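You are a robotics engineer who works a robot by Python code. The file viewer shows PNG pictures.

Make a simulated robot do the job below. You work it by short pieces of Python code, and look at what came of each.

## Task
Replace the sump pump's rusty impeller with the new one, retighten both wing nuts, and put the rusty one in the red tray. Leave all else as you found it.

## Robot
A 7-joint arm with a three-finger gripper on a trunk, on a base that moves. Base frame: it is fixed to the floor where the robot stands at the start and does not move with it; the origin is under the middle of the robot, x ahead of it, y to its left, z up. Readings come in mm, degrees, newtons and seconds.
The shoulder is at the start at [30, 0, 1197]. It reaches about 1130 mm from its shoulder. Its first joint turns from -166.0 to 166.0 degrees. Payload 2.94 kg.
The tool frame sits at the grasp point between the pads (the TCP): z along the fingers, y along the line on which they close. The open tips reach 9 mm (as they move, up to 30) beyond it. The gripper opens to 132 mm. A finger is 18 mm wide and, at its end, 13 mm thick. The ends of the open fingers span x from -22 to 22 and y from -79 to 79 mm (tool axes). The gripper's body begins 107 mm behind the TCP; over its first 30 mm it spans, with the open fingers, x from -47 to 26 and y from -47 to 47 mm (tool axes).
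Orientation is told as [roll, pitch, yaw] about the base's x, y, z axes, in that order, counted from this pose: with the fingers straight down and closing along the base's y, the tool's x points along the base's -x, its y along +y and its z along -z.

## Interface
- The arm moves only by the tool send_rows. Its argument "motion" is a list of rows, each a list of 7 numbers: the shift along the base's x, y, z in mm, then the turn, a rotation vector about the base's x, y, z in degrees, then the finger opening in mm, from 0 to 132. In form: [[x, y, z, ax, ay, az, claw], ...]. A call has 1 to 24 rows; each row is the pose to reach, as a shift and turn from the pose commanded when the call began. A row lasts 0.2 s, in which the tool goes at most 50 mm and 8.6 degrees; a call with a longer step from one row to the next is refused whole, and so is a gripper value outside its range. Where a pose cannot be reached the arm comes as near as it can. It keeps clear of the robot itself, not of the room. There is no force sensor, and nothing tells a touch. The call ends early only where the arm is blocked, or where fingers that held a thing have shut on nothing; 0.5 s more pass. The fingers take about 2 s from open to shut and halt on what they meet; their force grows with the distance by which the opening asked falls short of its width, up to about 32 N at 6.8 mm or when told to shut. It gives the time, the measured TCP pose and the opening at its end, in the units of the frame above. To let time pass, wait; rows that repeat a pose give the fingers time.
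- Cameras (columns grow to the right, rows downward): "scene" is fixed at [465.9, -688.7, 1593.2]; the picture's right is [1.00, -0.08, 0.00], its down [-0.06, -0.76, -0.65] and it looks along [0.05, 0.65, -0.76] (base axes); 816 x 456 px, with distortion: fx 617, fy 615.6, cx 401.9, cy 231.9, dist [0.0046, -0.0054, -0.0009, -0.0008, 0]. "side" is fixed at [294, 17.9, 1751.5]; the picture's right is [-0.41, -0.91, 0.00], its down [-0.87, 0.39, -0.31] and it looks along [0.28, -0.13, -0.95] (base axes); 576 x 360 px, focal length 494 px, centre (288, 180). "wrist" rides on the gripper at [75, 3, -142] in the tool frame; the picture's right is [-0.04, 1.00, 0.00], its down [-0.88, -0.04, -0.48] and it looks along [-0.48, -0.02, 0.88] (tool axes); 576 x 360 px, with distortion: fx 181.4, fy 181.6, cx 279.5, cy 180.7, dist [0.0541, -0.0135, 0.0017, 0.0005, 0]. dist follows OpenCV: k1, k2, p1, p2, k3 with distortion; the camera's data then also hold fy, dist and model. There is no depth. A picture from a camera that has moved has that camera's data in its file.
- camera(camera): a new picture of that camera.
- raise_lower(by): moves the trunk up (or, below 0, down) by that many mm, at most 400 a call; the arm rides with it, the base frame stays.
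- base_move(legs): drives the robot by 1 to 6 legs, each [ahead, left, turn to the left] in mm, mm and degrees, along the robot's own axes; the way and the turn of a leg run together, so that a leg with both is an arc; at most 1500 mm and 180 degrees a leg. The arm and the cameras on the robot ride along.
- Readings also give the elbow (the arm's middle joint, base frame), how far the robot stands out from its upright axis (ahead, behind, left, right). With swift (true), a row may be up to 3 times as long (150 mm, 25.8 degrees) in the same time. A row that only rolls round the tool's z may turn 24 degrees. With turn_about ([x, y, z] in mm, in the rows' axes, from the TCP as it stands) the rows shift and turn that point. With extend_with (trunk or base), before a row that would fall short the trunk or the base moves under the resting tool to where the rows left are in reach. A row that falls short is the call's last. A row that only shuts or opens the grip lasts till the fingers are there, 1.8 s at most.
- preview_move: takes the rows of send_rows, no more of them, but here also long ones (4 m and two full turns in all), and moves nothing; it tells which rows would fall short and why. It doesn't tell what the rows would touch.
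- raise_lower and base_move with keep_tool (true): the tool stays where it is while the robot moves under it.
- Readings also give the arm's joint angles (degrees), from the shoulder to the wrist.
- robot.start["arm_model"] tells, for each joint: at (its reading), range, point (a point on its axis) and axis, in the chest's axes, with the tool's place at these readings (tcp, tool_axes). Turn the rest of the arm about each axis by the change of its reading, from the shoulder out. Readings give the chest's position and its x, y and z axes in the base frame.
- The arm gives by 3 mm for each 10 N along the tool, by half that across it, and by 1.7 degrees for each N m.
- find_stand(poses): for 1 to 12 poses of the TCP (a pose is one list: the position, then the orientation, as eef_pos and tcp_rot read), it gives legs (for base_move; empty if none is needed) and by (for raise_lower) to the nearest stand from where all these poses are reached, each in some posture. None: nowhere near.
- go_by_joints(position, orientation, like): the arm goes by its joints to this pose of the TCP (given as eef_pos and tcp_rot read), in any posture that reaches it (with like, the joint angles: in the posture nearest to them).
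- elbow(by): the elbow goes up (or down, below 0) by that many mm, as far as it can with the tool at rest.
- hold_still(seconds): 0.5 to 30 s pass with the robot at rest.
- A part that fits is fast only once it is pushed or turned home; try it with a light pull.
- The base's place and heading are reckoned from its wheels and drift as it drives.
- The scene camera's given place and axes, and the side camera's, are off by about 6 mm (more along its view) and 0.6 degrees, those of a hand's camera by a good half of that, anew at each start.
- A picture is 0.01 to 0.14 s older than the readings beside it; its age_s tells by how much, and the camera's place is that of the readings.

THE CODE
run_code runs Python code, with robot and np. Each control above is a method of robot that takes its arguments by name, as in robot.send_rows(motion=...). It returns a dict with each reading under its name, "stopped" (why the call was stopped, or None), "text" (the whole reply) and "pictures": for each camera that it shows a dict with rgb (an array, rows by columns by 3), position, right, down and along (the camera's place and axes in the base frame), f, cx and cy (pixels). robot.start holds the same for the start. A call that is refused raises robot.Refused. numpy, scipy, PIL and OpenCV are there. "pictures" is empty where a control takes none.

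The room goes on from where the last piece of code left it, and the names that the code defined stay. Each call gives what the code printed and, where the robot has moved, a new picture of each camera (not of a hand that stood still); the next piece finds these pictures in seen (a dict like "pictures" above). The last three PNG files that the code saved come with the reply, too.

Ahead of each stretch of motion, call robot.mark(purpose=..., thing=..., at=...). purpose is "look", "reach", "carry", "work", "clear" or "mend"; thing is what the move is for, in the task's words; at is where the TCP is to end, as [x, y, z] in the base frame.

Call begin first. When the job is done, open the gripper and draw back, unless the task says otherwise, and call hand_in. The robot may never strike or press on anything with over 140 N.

Request:
begin()

```text
The code runs in /workdir/runs/start0.
time_s: 0.0
eef_pos: [333.6, -362.5, 1127.4]
tcp_rot: [0.1, 0.1, 0.0]
opening: 132.0
joint angles: [50.2, -1.8, 23.6, 105.1, 0.1, 53.1, -50.2]
elbow: [104.9, -87.4, 1612.9]
trunk travel left (down, up): [-261.0, 279.0]
robot x, y, heading: [1.6, 2.0, 0.2]
stands out: [398.0, 270.0, 270.0, 451.0]
chest position: [2.8, -3.5, 1196.7]
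chest axes: [[1.0, 0.0, -0.0024], [0.0, 1.0, 0.0014], [0.0024, -0.0014, 1.0]]
at 0 s; pictures: scene, wrist, side
```

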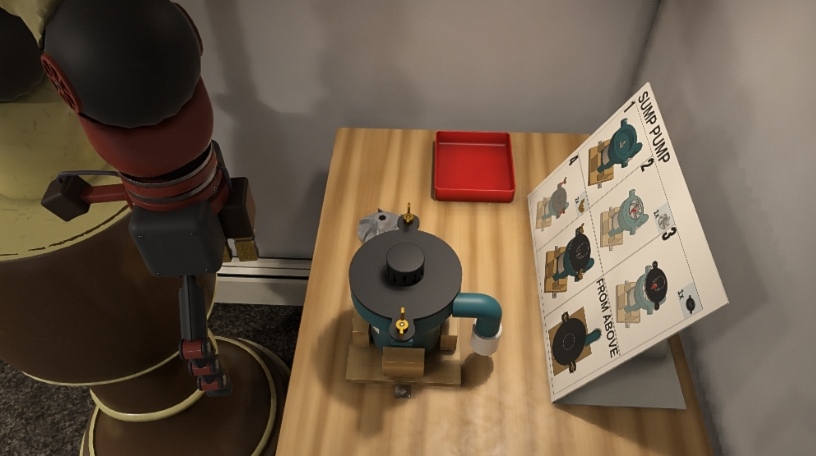

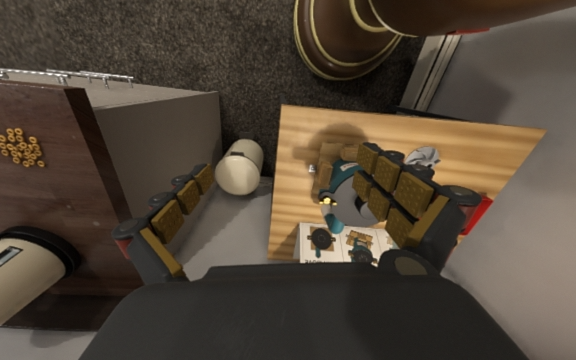

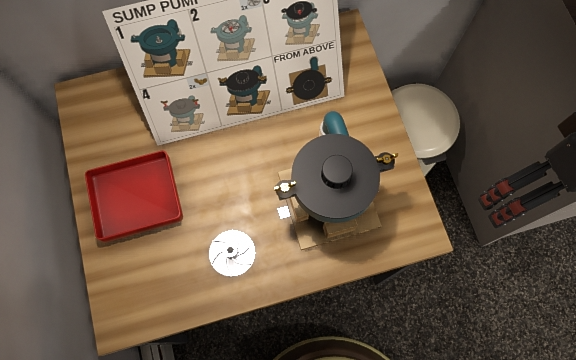

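```python
from PIL import Image
import cv2
print(robot.start.keys())
print(robot.start['arm_model'])
P=robot.start['pictures']
for k,v in P.items(): print(k,{a:b for a,b in v.items() if a!='rgb'})
def crop(p,box,s,name):
    im=Image.fromarray(p['rgb'] if isinstance(p,dict) else p).crop(box)
    im=im.resize((int(im.width*s),int(im.height*s)),Image.LANCZOS); im.save(name)
crop(P['side'],(95,0,355,150),5,'a.png')
im=Image.fromarray(P['scene']['rgb']).crop((510,70,740,420)).rotate(90,expand=True); im.resize((im.width*4,im.height*4),Image.LANCZOS).save('b.png')
crop(P['scene'],(320,180,520,410),5,'c.png')
```

```text
dict_keys(['stopped', 'text', 'time_s', 'eef_pos', 'tcp_rot', 'opening', 'joint angles', 'elbow', 'trunk travel left (down, up)', 'robot x, y, heading', 'stands out', 'chest position', 'chest axes', 'pictures', 'arm_model'])
{'at': [50.21, -1.79, 23.59, 105.07, 0.05, 53.06, -50.24], 'range': [[-164.0, 164.0], [-84.0, 118.0], [-26.0, 95.0], [2.0, 147.0], [-164.0, 164.0], [-115.0, 115.0], [-172.0, 172.0]], 'point': [[27.5, 1.4, -176.9], [27.1, 1.7, 1.1], [22.1, 7.3, 224.6], [99.5, -85.9, 417.1], [183.2, -186.3, 371.4], [327.3, -359.1, 203.6], [327.5, -359.2, 133.6]], 'axis': [[0.0024, -0.0014, -1.0], [0.7684, 0.6399, 0.001], [0.7684, 0.6399, 0.001], [0.7684, 0.6399, 0.001], [0.5133, -0.6155, -0.598], [0.7688, 0.6395, 0.0017], [0.0038, -0.0018, -1.0]], 'slides': [False, False, False, False, False, False, False], 'tcp': [328.3, -359.6, -64.4], 'tool_axes': [[-1.0, 0.0001, -0.0038], [0.0001, 1.0, -0.0018], [0.0038, -0.0018, -1.0]]}
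scene {'position': array([ 465.9, -688.7, 1593.2]), 'right': array([ 0.9968, -0.0798,  0.    ]), 'down': array([-0.0605, -0.7555, -0.6523]), 'along': array([ 0.0521,  0.6503, -0.7579]), 'f': 617.0, 'cx': 401.9, 'cy': 231.9, 'fy': 615.6, 'dist': array([ 0.0046, -0.0054, -0.0009, -0.0008,  0.    ]), 'model': 'radial', 'age_s': 0.11}
wrist {'position': array([ 258.1, -358.8, 1270.6]), 'right': array([0.0435, 0.9991, 0.0017]), 'down': array([ 0.8786, -0.0391,  0.4759]), 'along': array([ 0.4755, -0.0192, -0.8794]), 'f': 181.4, 'cx': 279.5, 'cy': 180.7, 'fy': 181.6, 'dist': array([ 0.0541, -0.0135,  0.0017,  0.0005,  0.    ]), 'model': 'radial', 'age_s': 0.095}
side {'position': array([ 294. ,   17.9, 1751.5]), 'right': array([-0.4071, -0.9134,  0.    ]), 'down': array([-0.868 ,  0.3869, -0.3114]), 'along': array([ 0.2844, -0.1268, -0.9503]), 'f': 494.5, 'cx': 288.0, 'cy': 180.0, 'age_s': 0.118}
at 0 s; pictures: a.png, b.png, c.png
```

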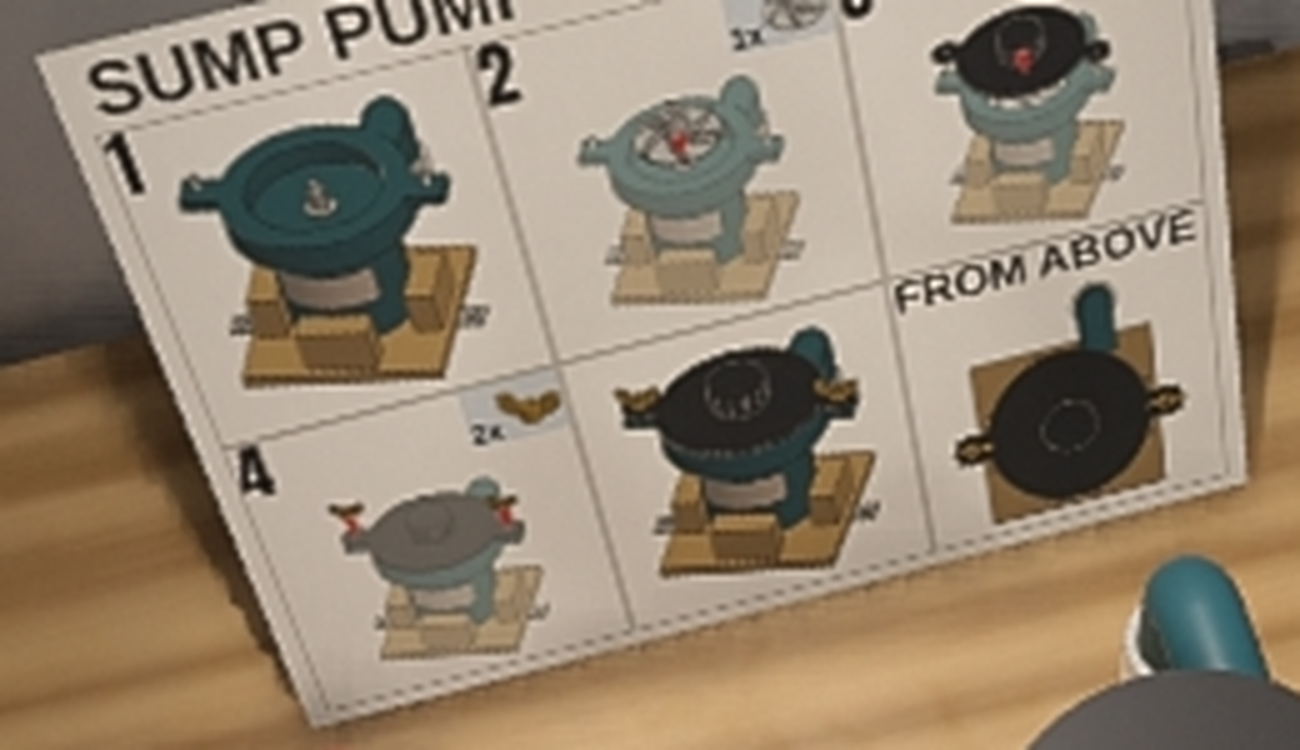

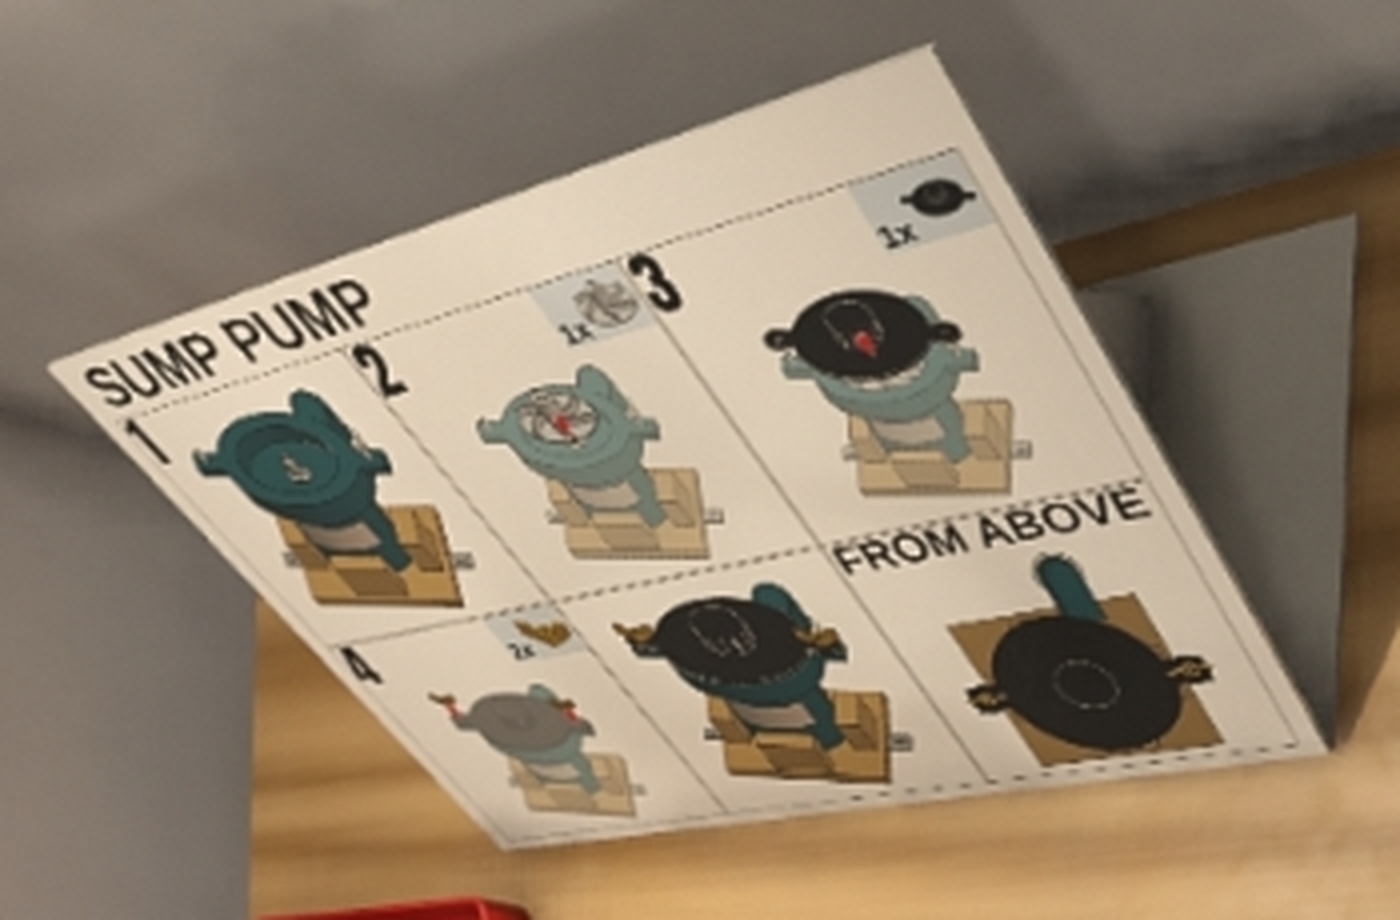

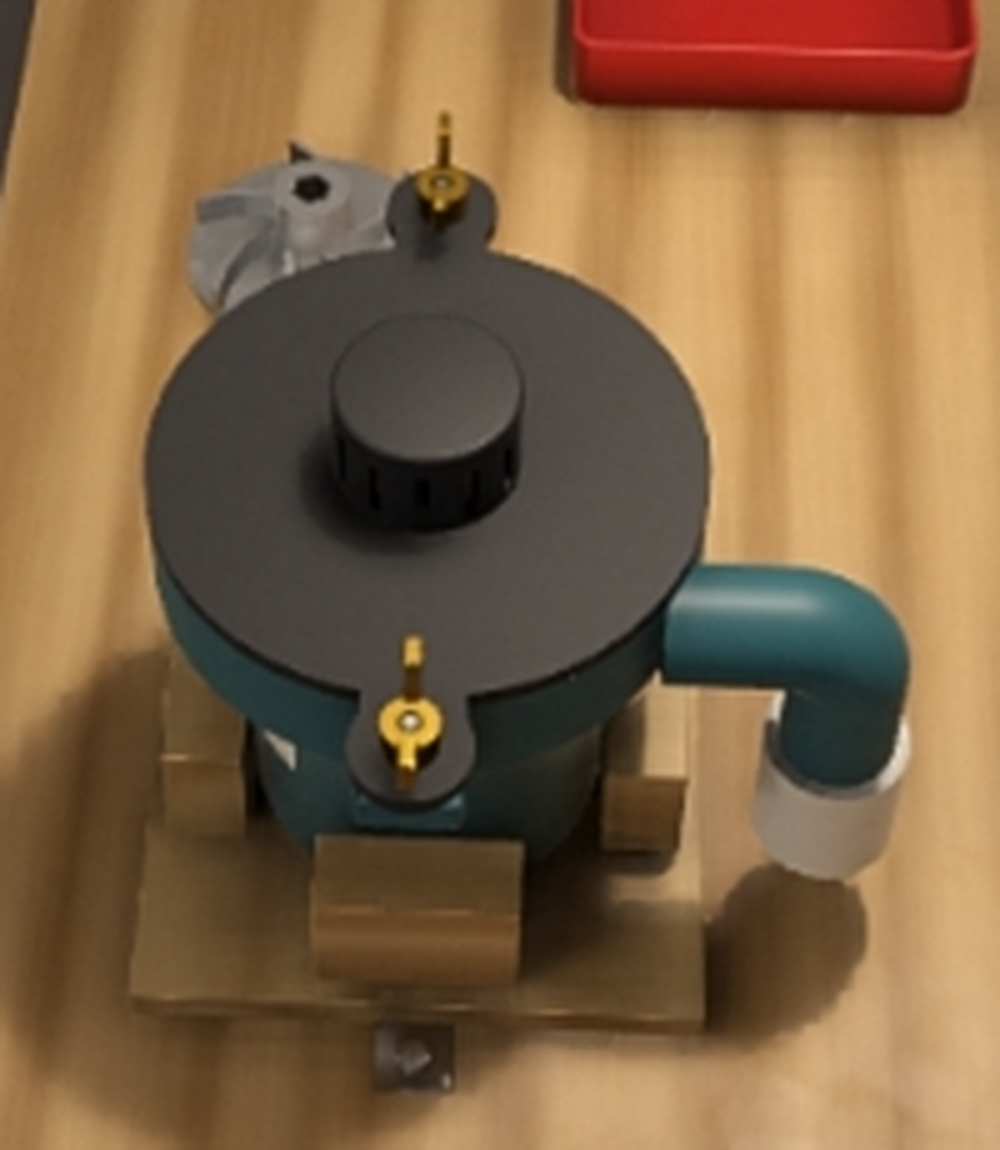

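```python
from scipy.spatial.transform import Rotation as Rot
from scipy.optimize import least_squares
def cam(name,n=1):
    acc=None
    for i in range(n):
        p=robot.camera(camera=name)['pictures'][name]
        acc=p['rgb'].astype(float) if acc is None else acc+p['rgb']
    p=dict(p); p['rgb']=(acc/n).round().clip(0,255).astype(np.uint8); return p
def K(p): return np.array([[p['f'],0,p['cx']],[0,p.get('fy',p['f']),p['cy']],[0,0,1.]])
def D(p): return np.array(p.get('dist',np.zeros(5)),float)
def RC(p): return np.array([p['right'],p['down'],p['along']],float)
def ray(p,uv):
    n=cv2.undistortPointsIter(np.array([[uv]],float),K(p),D(p),None,None,(3,100,1e-9))[0,0]
    d=RC(p).T@np.array([n[0],n[1],1.]); return np.array(p['position'],float),d/np.linalg.norm(d)
def proj(p,X):
    X=np.atleast_2d(np.array(X,float)); c=(X-p['position'])@RC(p).T
    uv,_=cv2.projectPoints(c,np.zeros(3),np.zeros(3),K(p),D(p)); return uv[:,0]
def atz(p,uv,z):
    o,d=ray(p,uv); return o+d*(z-o[2])/d[2]
def tri(*obs):
    A=np.zeros((3,3));b=np.zeros(3);rs=[ray(p,uv) for p,uv in obs]
    for o,d in rs:
        M=np.eye(3)-np.outer(d,d);A+=M;b+=M@o
    X=np.linalg.solve(A,b); return X.round(1),[round(float(np.linalg.norm(np.cross(X-o,d))),1) for o,d in rs]
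from PIL import ImageDraw
def zoom(p,box,s,name,pts=None,grid=10,gamma=1.0):
    a=p['rgb'] if isinstance(p,dict) else p
    if gamma!=1: a=(255*(a/255.)**gamma).astype(np.uint8)
    im=Image.fromarray(a).crop(box); im=im.resize((int(im.width*s),int(im.height*s)),Image.BICUBIC)
    d=ImageDraw.Draw(im)
    if grid:
        for u in range(-(-box[0]//grid)*grid,box[2],grid):
            x=(u-box[0]+.5)*s; d.line([x,0,x,8],fill=(0,255,0)); d.text((x+2,8),str(u),fill=(0,255,0))
        for v in range(-(-box[1]//grid)*grid,box[3],grid):
            y=(v-box[1]+.5)*s; d.line([0,y,8,y],fill=(0,255,0)); d.text((10,y-5),str(v),fill=(0,255,0))
    if pts is not None:
        for u,v in pts:
            x=(u-box[0]+.5)*s;y=(v-box[1]+.5)*s; d.ellipse([x-1.5,y-1.5,x+1.5,y+1.5],fill=(255,0,255))
    im.save(name); return im
S0=cam('scene',8); D0=cam('side',8); W0=cam('wrist',8)
zoom(D0,(260,100,410,260),7,'a.png')
zoom(D0,(200,220,265,285),14,'b.png')
zoom(W0,(290,120,450,260),7,'c.png')
```

```text
at 0 s; pictures: a.png, b.png, c.png
```

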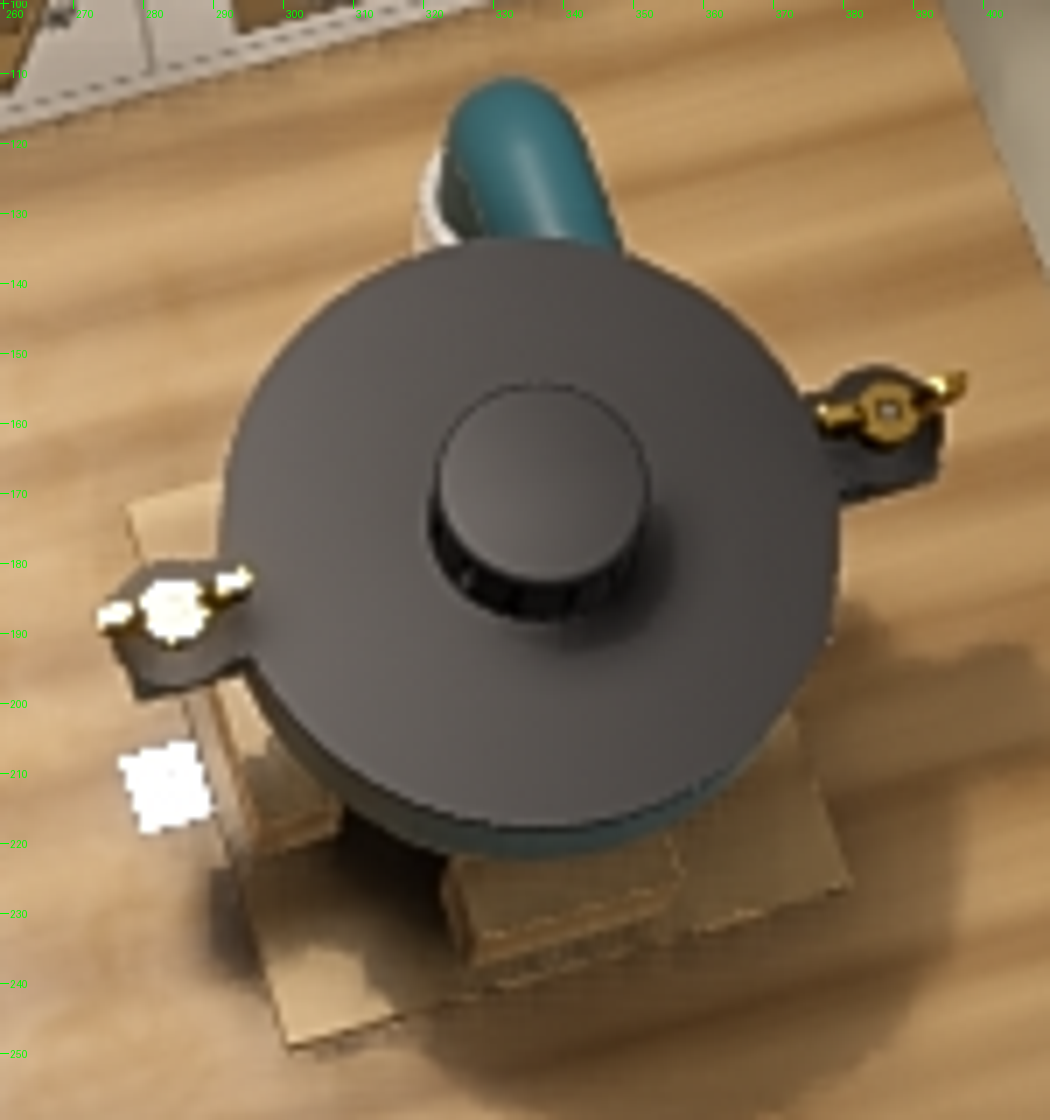

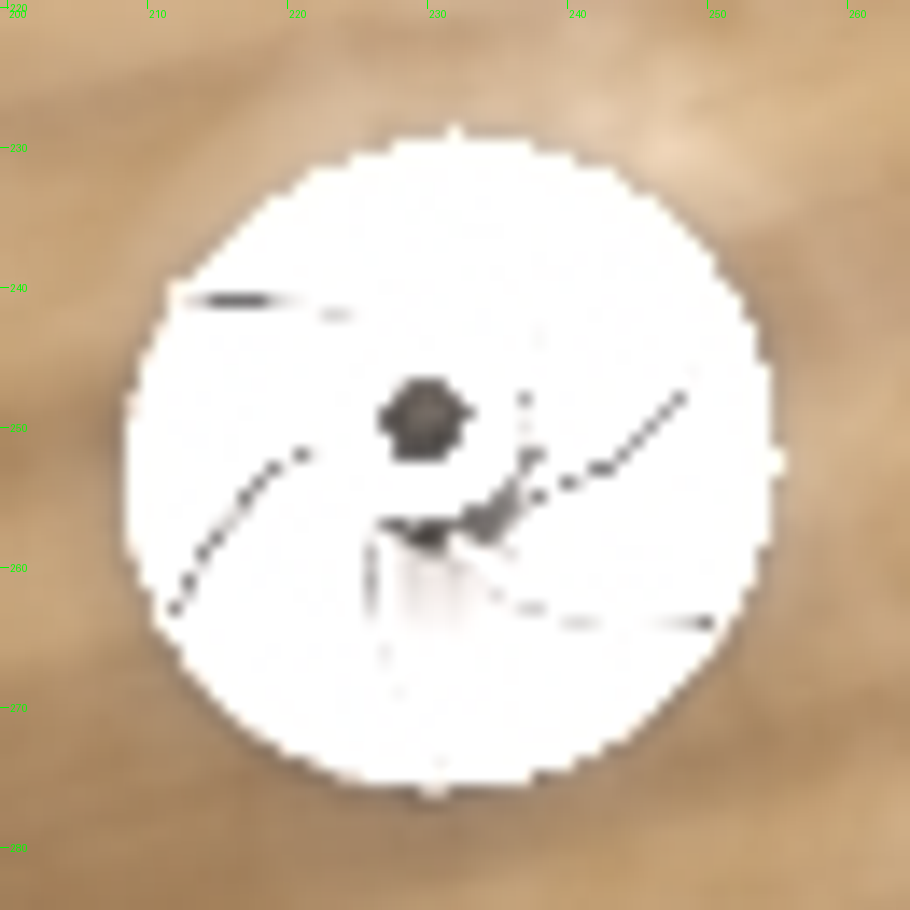

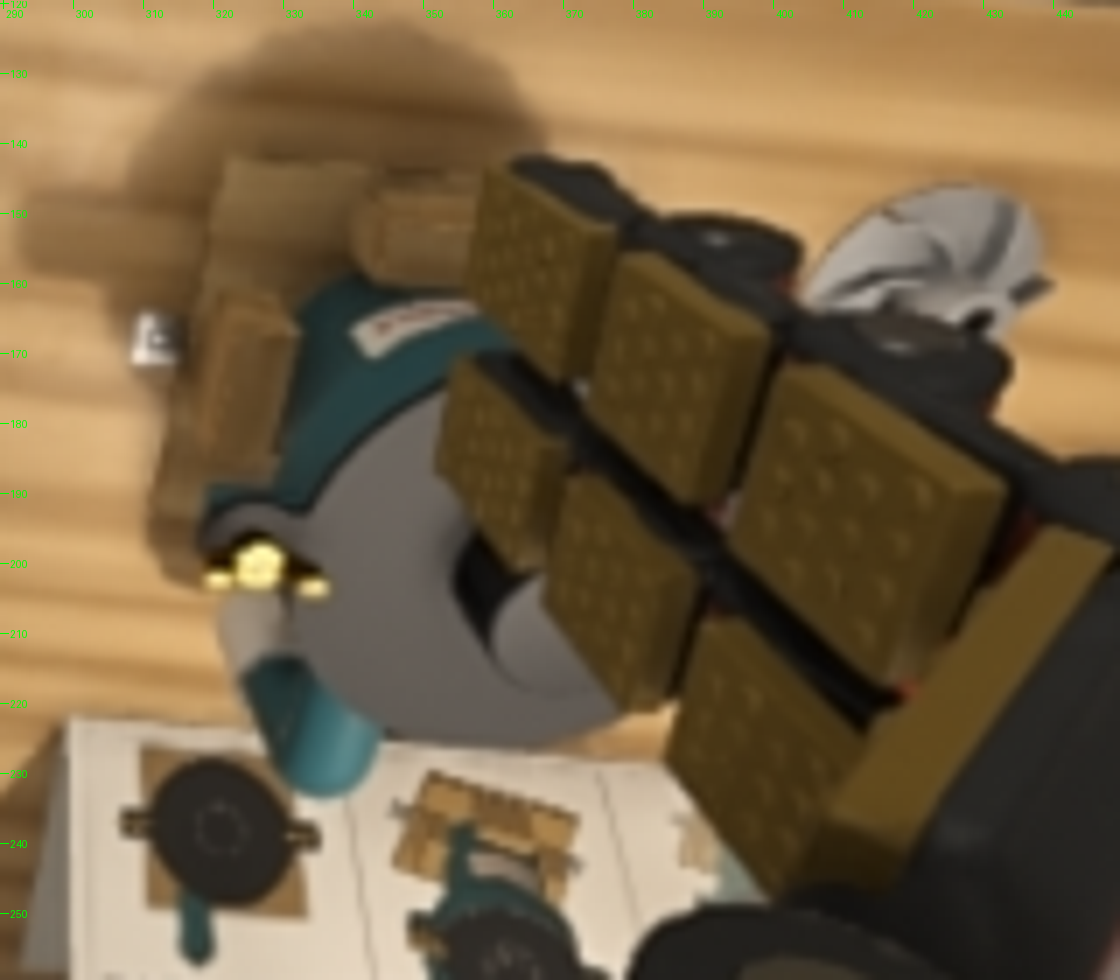

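```python
zoom(S0,(380,300,425,350),20,'a.png',grid=5)
zoom(S0,(350,195,430,290),12,'b.png',grid=5)
zoom(S0,(130,230,290,410),6,'c.png',gamma=.6)
```

```text
at 0 s; pictures: a.png, b.png, c.png
```

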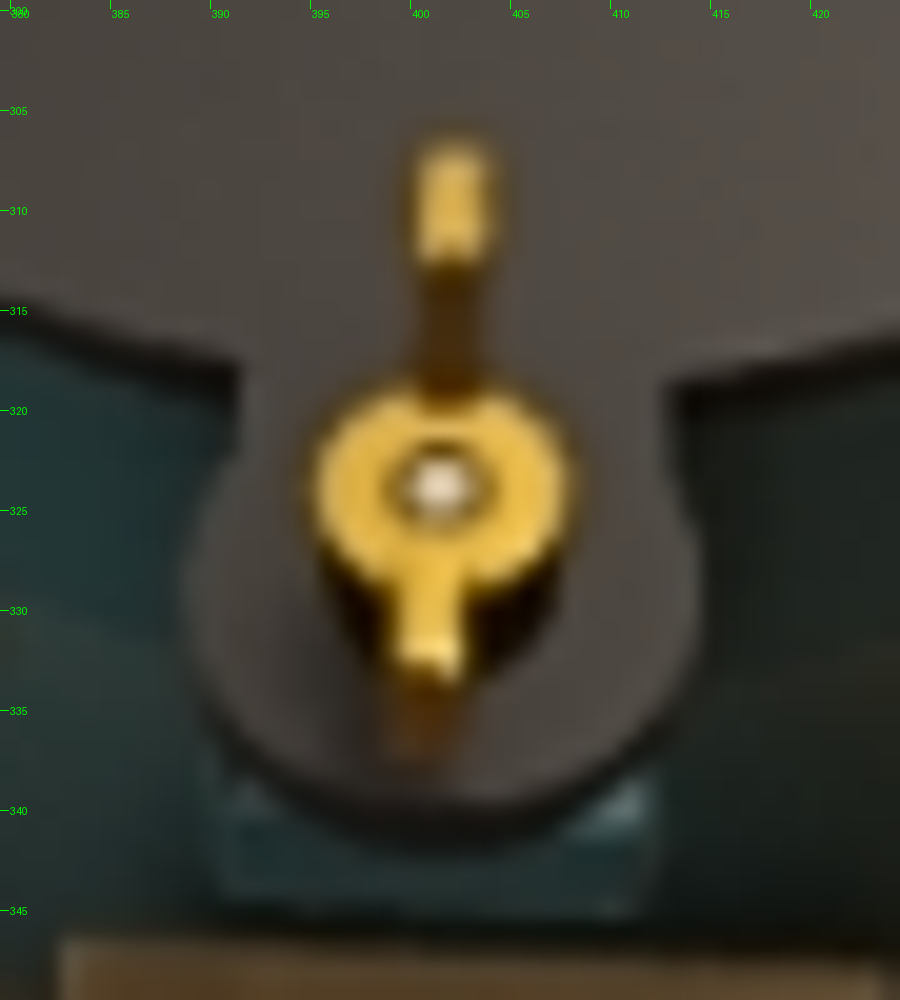

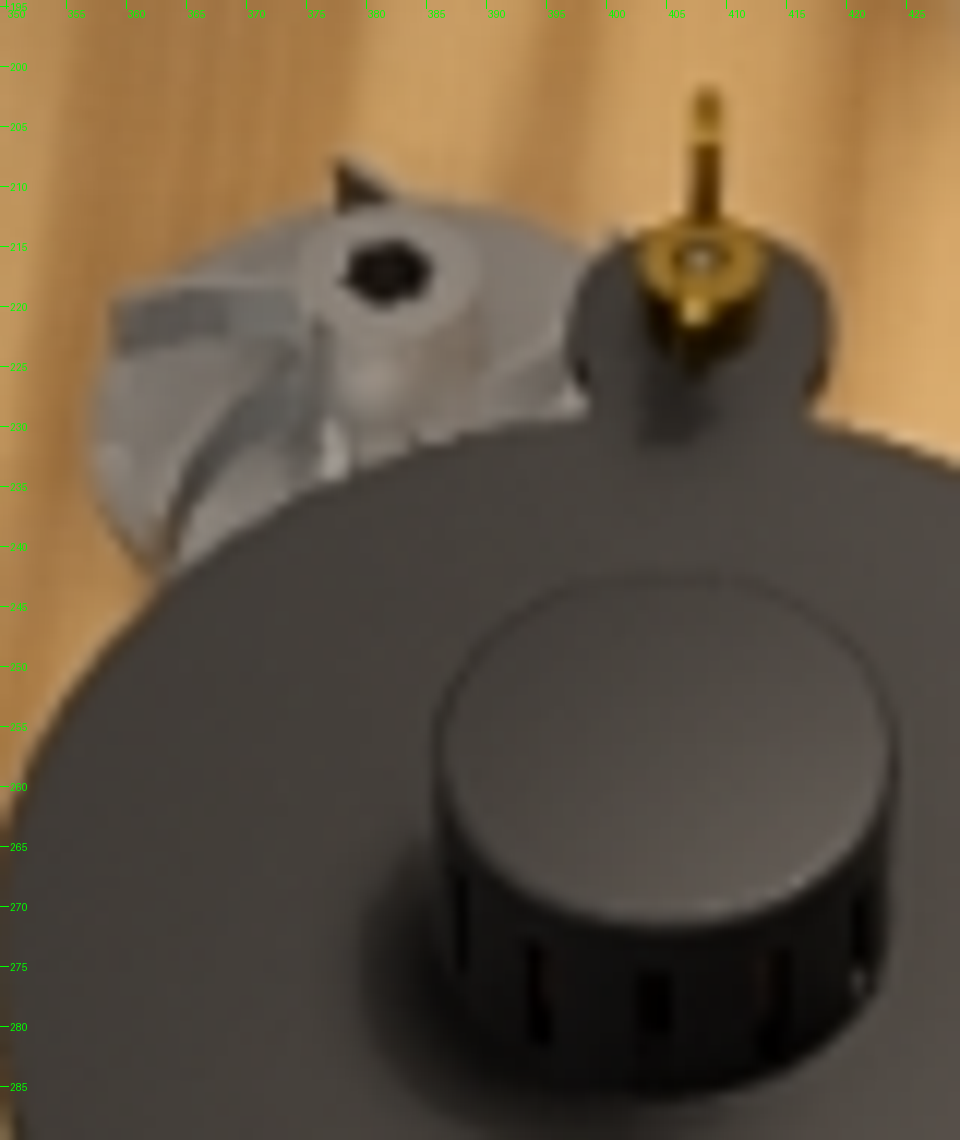

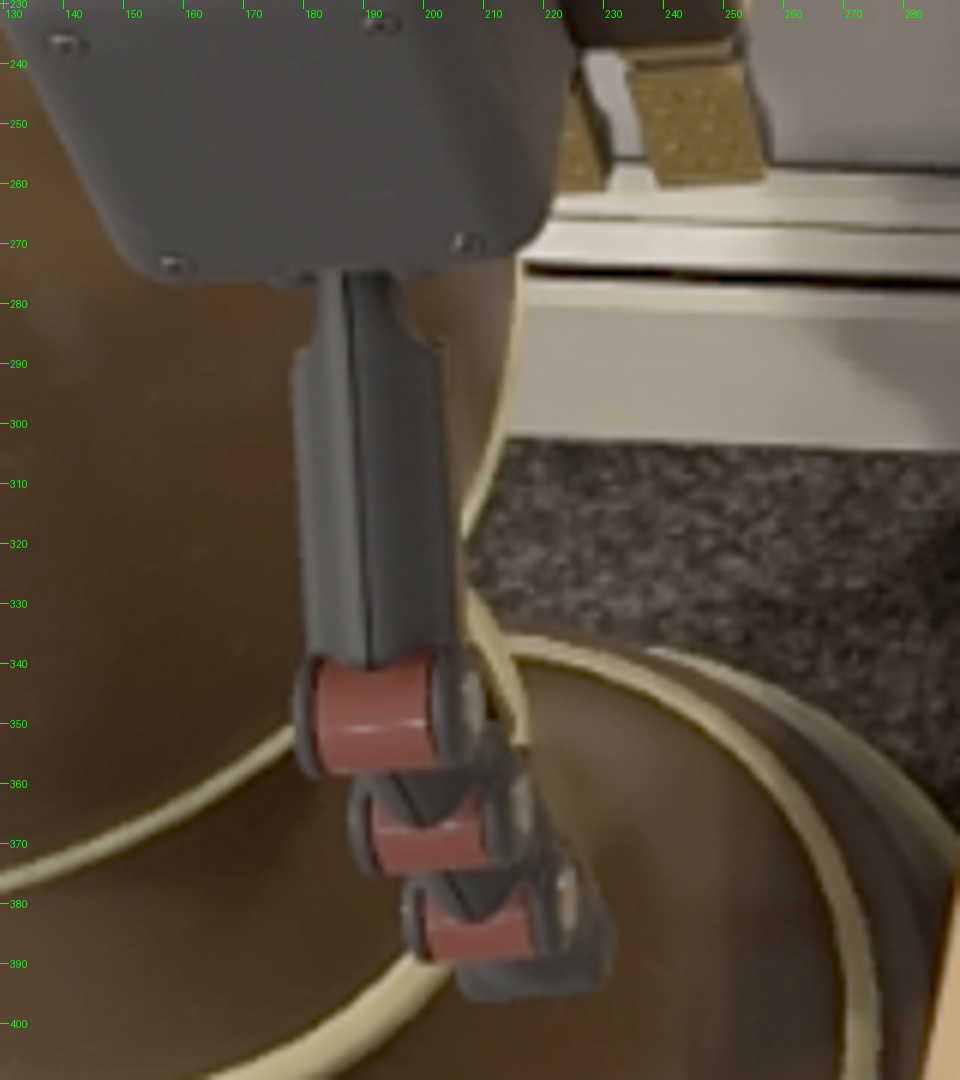

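```python
obsA=[(S0,(401.5,323.8)),(D0,(386.4,158.3)),(W0,(326.5,200.2))]
print('nutA',tri(*obsA),tri(*obsA[:2]),tri(obsA[0],obsA[2]),tri(*obsA[1:]))
print('nutB',tri((S0,(408,216)),(D0,(284.4,186.5))))
print('knob',tri((S0,(405,256.8)),(D0,(337.1,168.4))))
print('imp bore',tri((S0,(381.7,217.1)),(D0,(229.7,249.6))))
print('clip',tri((S0,(402.3,391.2)),(W0,(311.5,168))))
print('table corner',tri((S0,(338,128)),(D0,(98,355)),(W0,(546,128))))
print('table corner2',tri((D0,(452,252)),(W0,(282,105))))
print('wingA1',tri((S0,(402.1,309.6)),(D0,(377,158.8)),(W0,(334.3,203.3))))
print('wingA2',tri((S0,(401,331)),(D0,(395.3,154.6)),(W0,(320.6,202.3))))
zoom(S0,(420,120,530,215),9,'a.png')
zoom(D0,(75,140,195,255),8,'b.png')
zoom(S0,(335,330,475,410),8,'c.png')
```

```text
nutA (array([ 501.6, -266.1,  926.5]), [4.0, 5.4, 5.1]) (array([ 502.6, -269.1,  927.4]), [3.8, 3.8]) (array([ 500.6, -262.9,  921.1]), [3.2, 3.2]) (array([ 501.7, -264.5,  930. ]), [4.8, 4.8])
nutB (array([528.1, -82.6, 924.2]), [5.0, 5.0])
knob (array([ 515.3, -176.2,  946.3]), [4.4, 4.4])
imp bore (array([494.4,  51.4, 777.1]), [5.7, 5.7])
clip (array([ 501.4, -268.1,  740.4]), [2.4, 2.4])
table corner (array([414.8, 362.4, 736.4]), [8.1, 7.1, 7.2])
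table corner2 (array([ 314.3, -354.3,  757.3]), [2.7, 2.7])
wingA1 (array([ 505. , -249.1,  933.4]), [5.0, 5.8, 4.0])
wingA2 (array([ 499.9, -281.2,  934.7]), [4.4, 4.7, 4.8])
at 0 s; pictures: a.png, b.png, c.png
```

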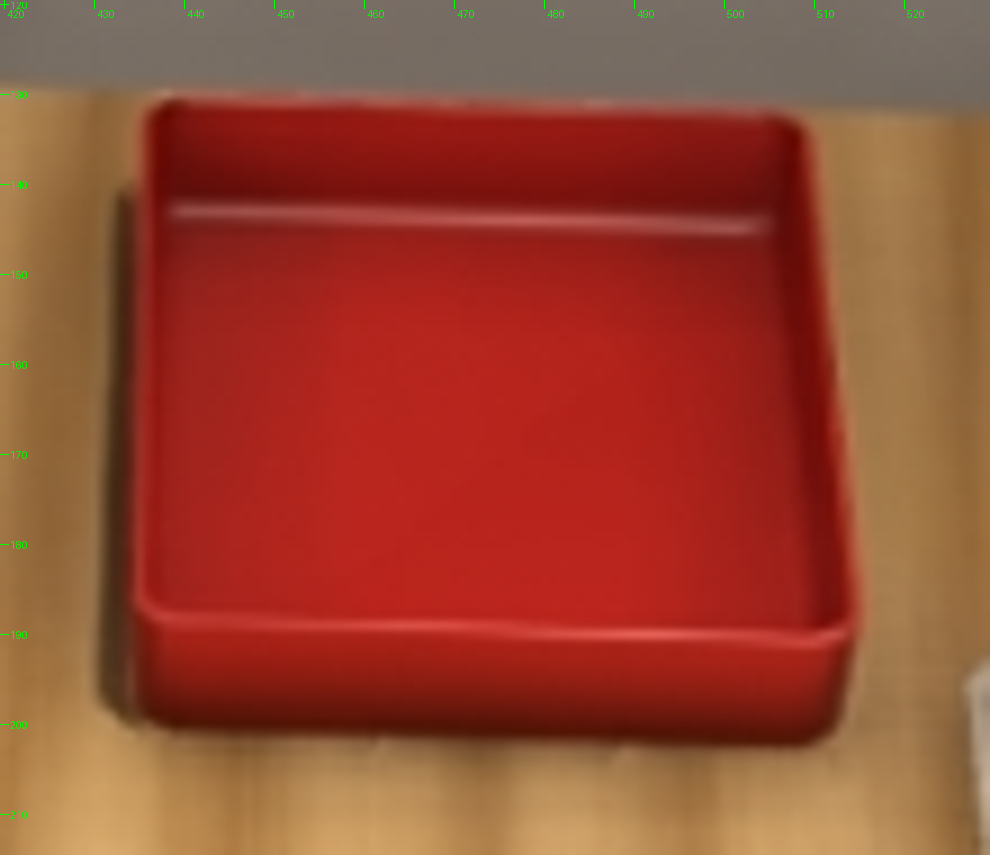

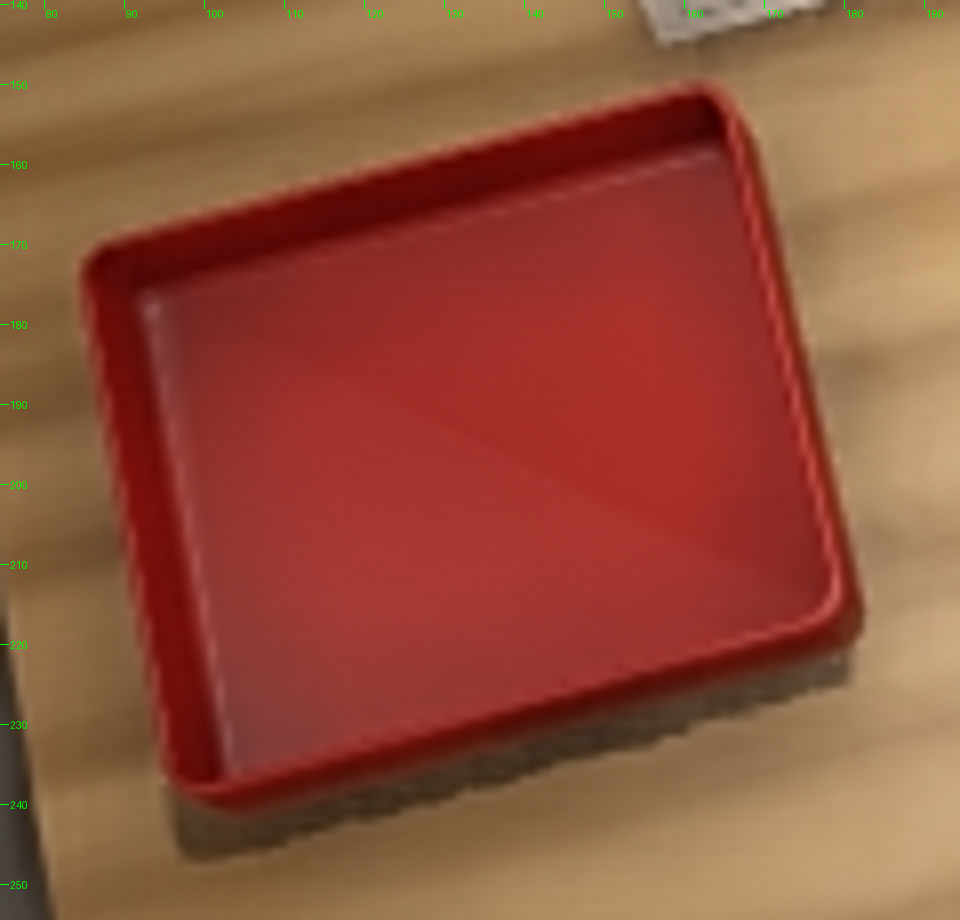

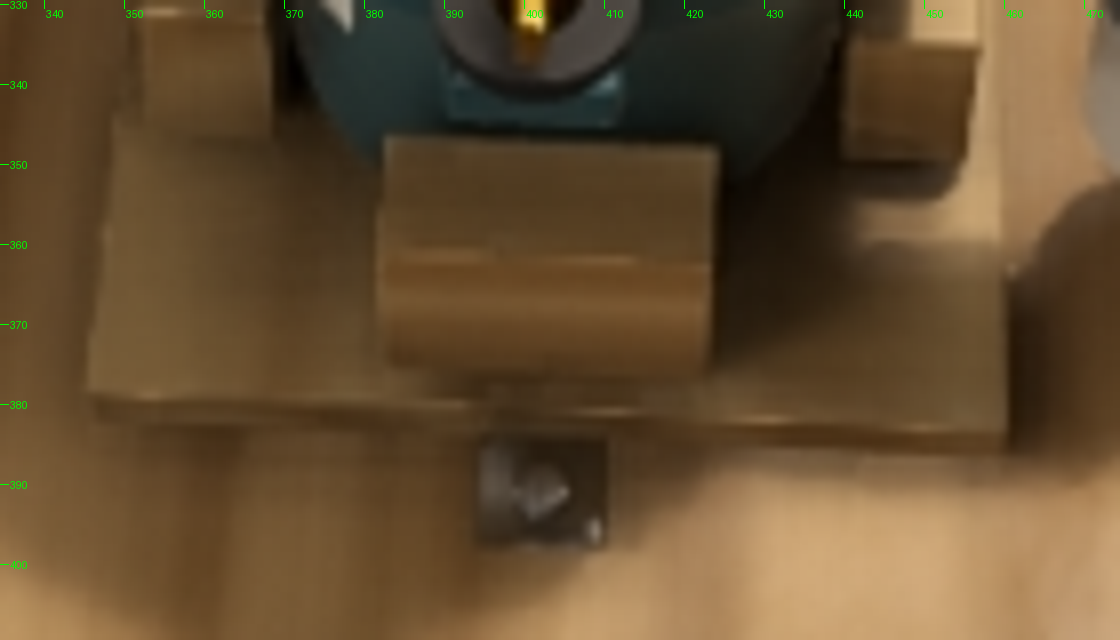

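```python
R0=np.array([[-1,0,0],[0,1,0],[0,0,-1.]])
def Rof(rpy): return Rot.from_euler('xyz',rpy,degrees=True).as_matrix()@R0
cmd=dict(p=np.array(robot.start['eef_pos'],float),yaw=0.0,g=132.)
last=robot.start
log=[]
def show(r):
    print({k:r[k] for k in ['time_s','eef_pos','tcp_rot','opening','joint angles','stopped']})
def send(poses,preview=False,quiet=False):
    """poses: list of (x,y,z,yaw,grip), absolute"""
    global last
    rows=[]
    for x,y,z,yaw,g in poses:
        rows.append([float(v) for v in (*(np.array([x,y,z])-cmd['p']),0,0,yaw-cmd['yaw'],g)])
    if preview:
        r=robot.preview_move(motion=rows); print(r['text']); return r
    r=robot.send_rows(motion=rows); last=r
    cmd['p']=np.array(poses[-1][:3],float); cmd['yaw']=float(poses[-1][3]); cmd['g']=float(poses[-1][4])
    log.append((dict(cmd),{k:r[k] for k in ['time_s','eef_pos','tcp_rot','opening','joint angles','stopped']}))
    if not quiet: print('cmd',cmd['p'].round(1),round(cmd['yaw'],1),cmd['g']); show(r)
    if r['stopped']: print(r['text'])
    return r
def cur(): return np.array([*cmd['p'],cmd['yaw'],cmd['g']])
def path(*wps,v=40,w=8.0,blend=25,nmin=1):
    """flowing path through waypoints with rounded corners, eased start and end"""
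    W=np.array([cur(),*wps],float)
    pts=[W[0]]
    for i in range(1,len(W)-1):
        a,b,c=W[i-1],W[i],W[i+1]
        la=np.linalg.norm((b-a)[:3]); lc=np.linalg.norm((c-b)[:3])
        p0=b+(a-b)*min(.5,blend/max(la,1e-6)); p1=b+(c-b)*min(.5,blend/max(lc,1e-6))
        for t in np.linspace(0,1,12): pts.append((1-t)**2*p0+2*t*(1-t)*b+t*t*p1)
    pts.append(W[-1]); pts=np.array(pts)
    d=np.diff(pts,axis=0); c=np.maximum(np.linalg.norm(d[:,:3],axis=1)/v,np.abs(d[:,3])/w)+1e-9
    s=np.r_[0,np.cumsum(c)]; n=max(nmin,int(np.ceil(s[-1]+1.0)))
    wt=np.ones(n)
    if n>2: wt[0]=wt[-1]=.5
    t=np.cumsum(wt)/wt.sum()*s[-1]
    return [tuple(np.interp(ti,s,pts[:,k]) for k in range(5)) for ti in t]
for uv in [(552,403),(528,196)]: print('sheet foot',atz(S0,uv,742).round())
print('tray',[tri((S0,a),(D0,b)) for a,b in [((435.5,130),(84,171)),((508.5,132),(164,149)),((515,190.5),(180,216.5)),((434.5,188),(96,240))]])
pl=path((501,-266,1015,-98,40)); print(len(pl)); send(pl,preview=True)
```

```text
sheet foot [ 718. -307.  742.]
sheet foot [773. 113. 742.]
tray [(array([654.8, 215. , 879.4]), [66.8, 66.8]), (array([697.7,  88.7, 920.6]), [9.2, 9.2]), (array([687. , 125.1, 728.4]), [64.8, 64.8]), (array([656.5, 331.4, 579. ]), [36.7, 36.7])]
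14
every row is in reach
at 0 s; pictures: scene, wrist, side
```

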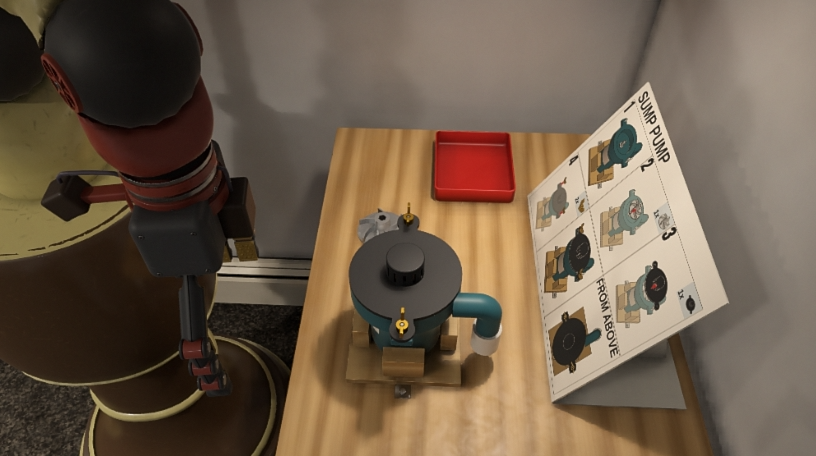

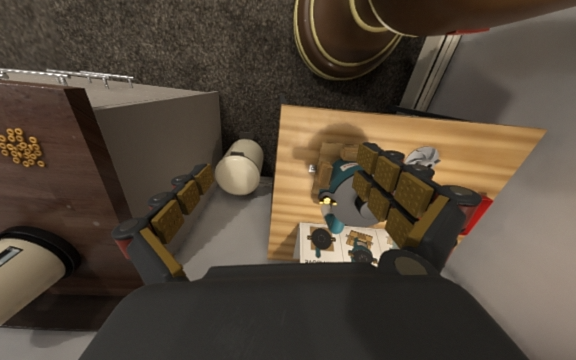

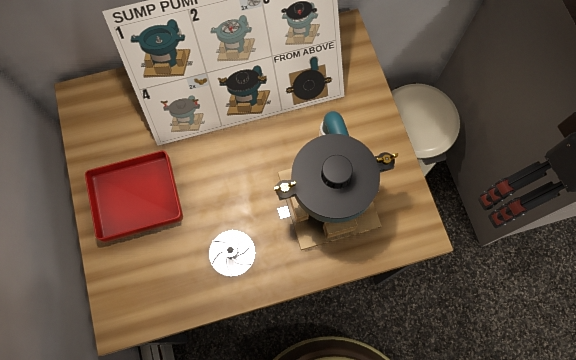

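```python
print('tray',[tri((S0,a),(D0,b)) for a,b in [((435.5,130),(96,240)),((508.5,132),(84,171)),((515,190.5),(164,149)),((434.5,188),(180,216.5))]])
robot.mark(purpose='reach',thing='near wing nut',at=[501,-266,945])
r=send(path((501,-266,1005,-98,34)))
S1=cam('scene',6); D1=cam('side',6); W1=cam('wrist',6); r1=r
print(r['text'])
zoom(W1,(200,90,380,250),6,'a.png')
zoom(S1,(340,220,470,360),7,'b.png',gamma=.7)
zoom(D1,(330,90,470,210),7,'c.png',gamma=.7)
```

```text
tray [(array([620. , 287.9, 773.5]), [7.4, 7.4]), (array([767.4, 266.3, 777.6]), [8.3, 8.3]), (array([746.1,  98. , 779.3]), [7.6, 7.6]), (array([597.3, 118. , 776.4]), [6.3, 6.3])]
cmd [ 501. -266. 1005.] -98.0 34.0
{'time_s': 4.0, 'eef_pos': [500.1, -266.2, 1006.8], 'tcp_rot': [-0.1, -0.1, -97.7], 'opening': 34.1, 'joint angles': [29.5, 12.7, 28.6, 96.5, -0.1, 42.1, 68.3], 'stopped': None}
time_s: 4.0
eef_pos: [500.1, -266.2, 1006.8]
tcp_rot: [-0.1, -0.1, -97.7]
opening: 34.1
joint angles: [29.5, 12.7, 28.6, 96.5, -0.1, 42.1, 68.3]
elbow: [230.2, -112.2, 1557.0]
joints allow a turn about the tool's z of: [100.0, -240.0]
trunk travel left (down, up): [-261.0, 279.0]
robot x, y, heading: [1.6, 2.0, 0.2]
stands out: [567.0, 270.0, 270.0, 327.0]
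chest position: [4.3, -0.4, 1196.3]
chest axes: [[1.0, 0.0, -0.0038], [0.0, 1.0, 0.001], [0.0038, -0.001, 1.0]]
at 4 s; pictures: scene, wrist, side, a.png, b.png, c.png
```

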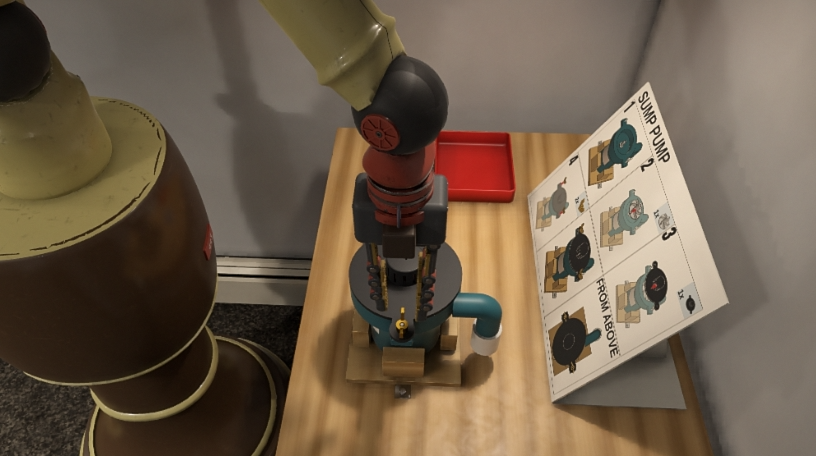

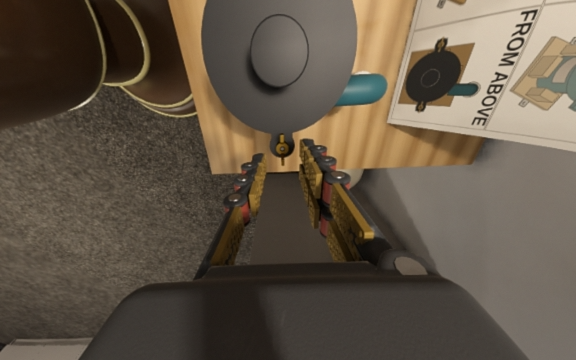

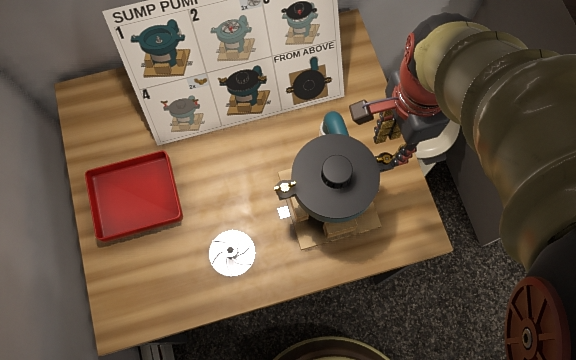

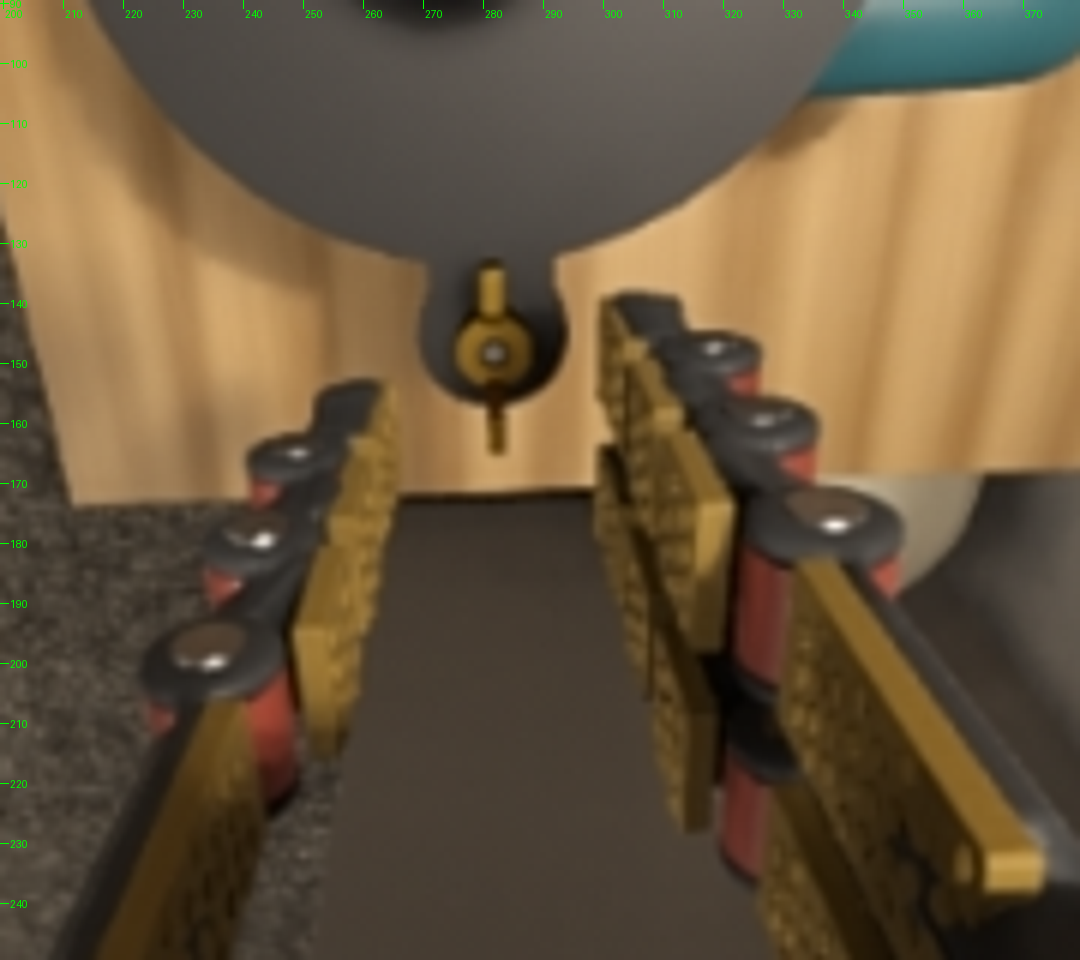

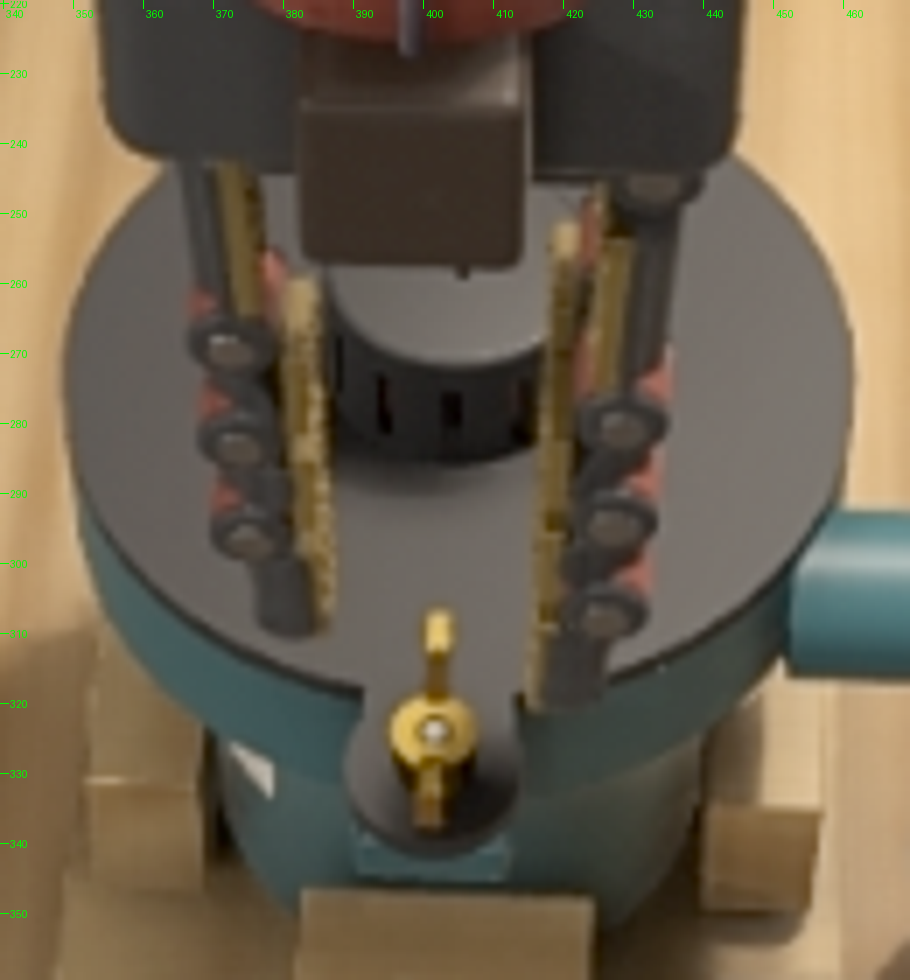

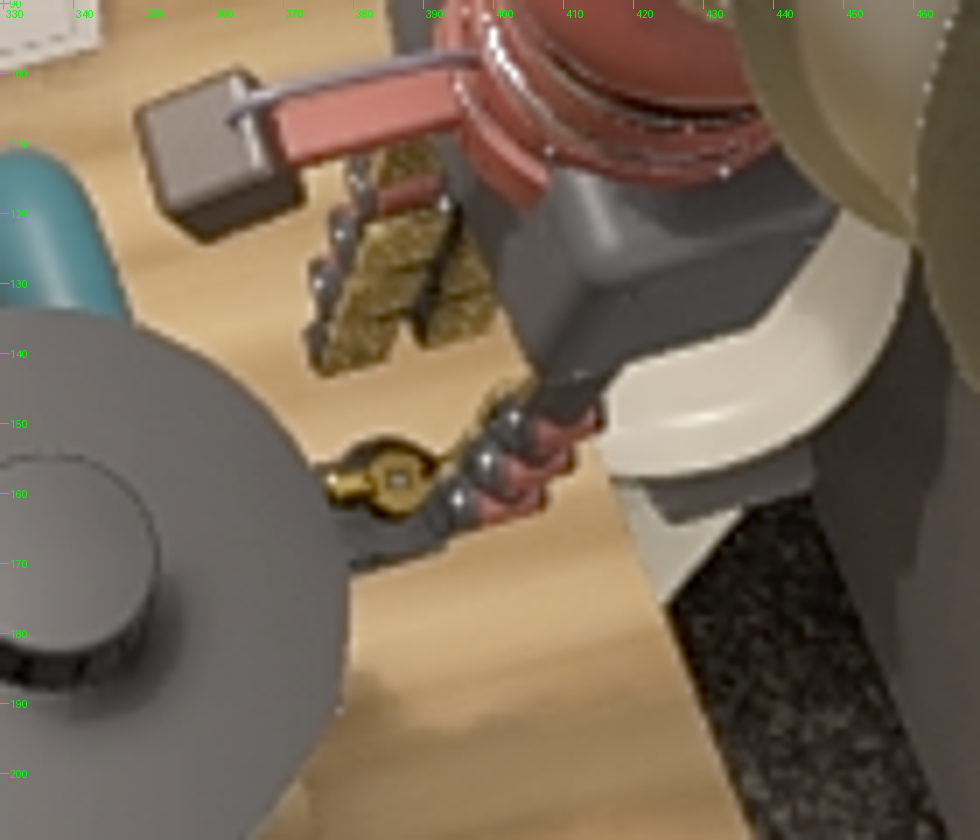

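```python
zoom(W1,(245,125,325,190),14,'a.png',grid=5,gamma=.7)
zoom(S1,(362,275,438,345),14,'b.png',grid=5,gamma=.7)
zoom(W1,(190,0,400,140),6,'c.png',gamma=.8)
```

```text
at 4 s; pictures: a.png, b.png, c.png
```

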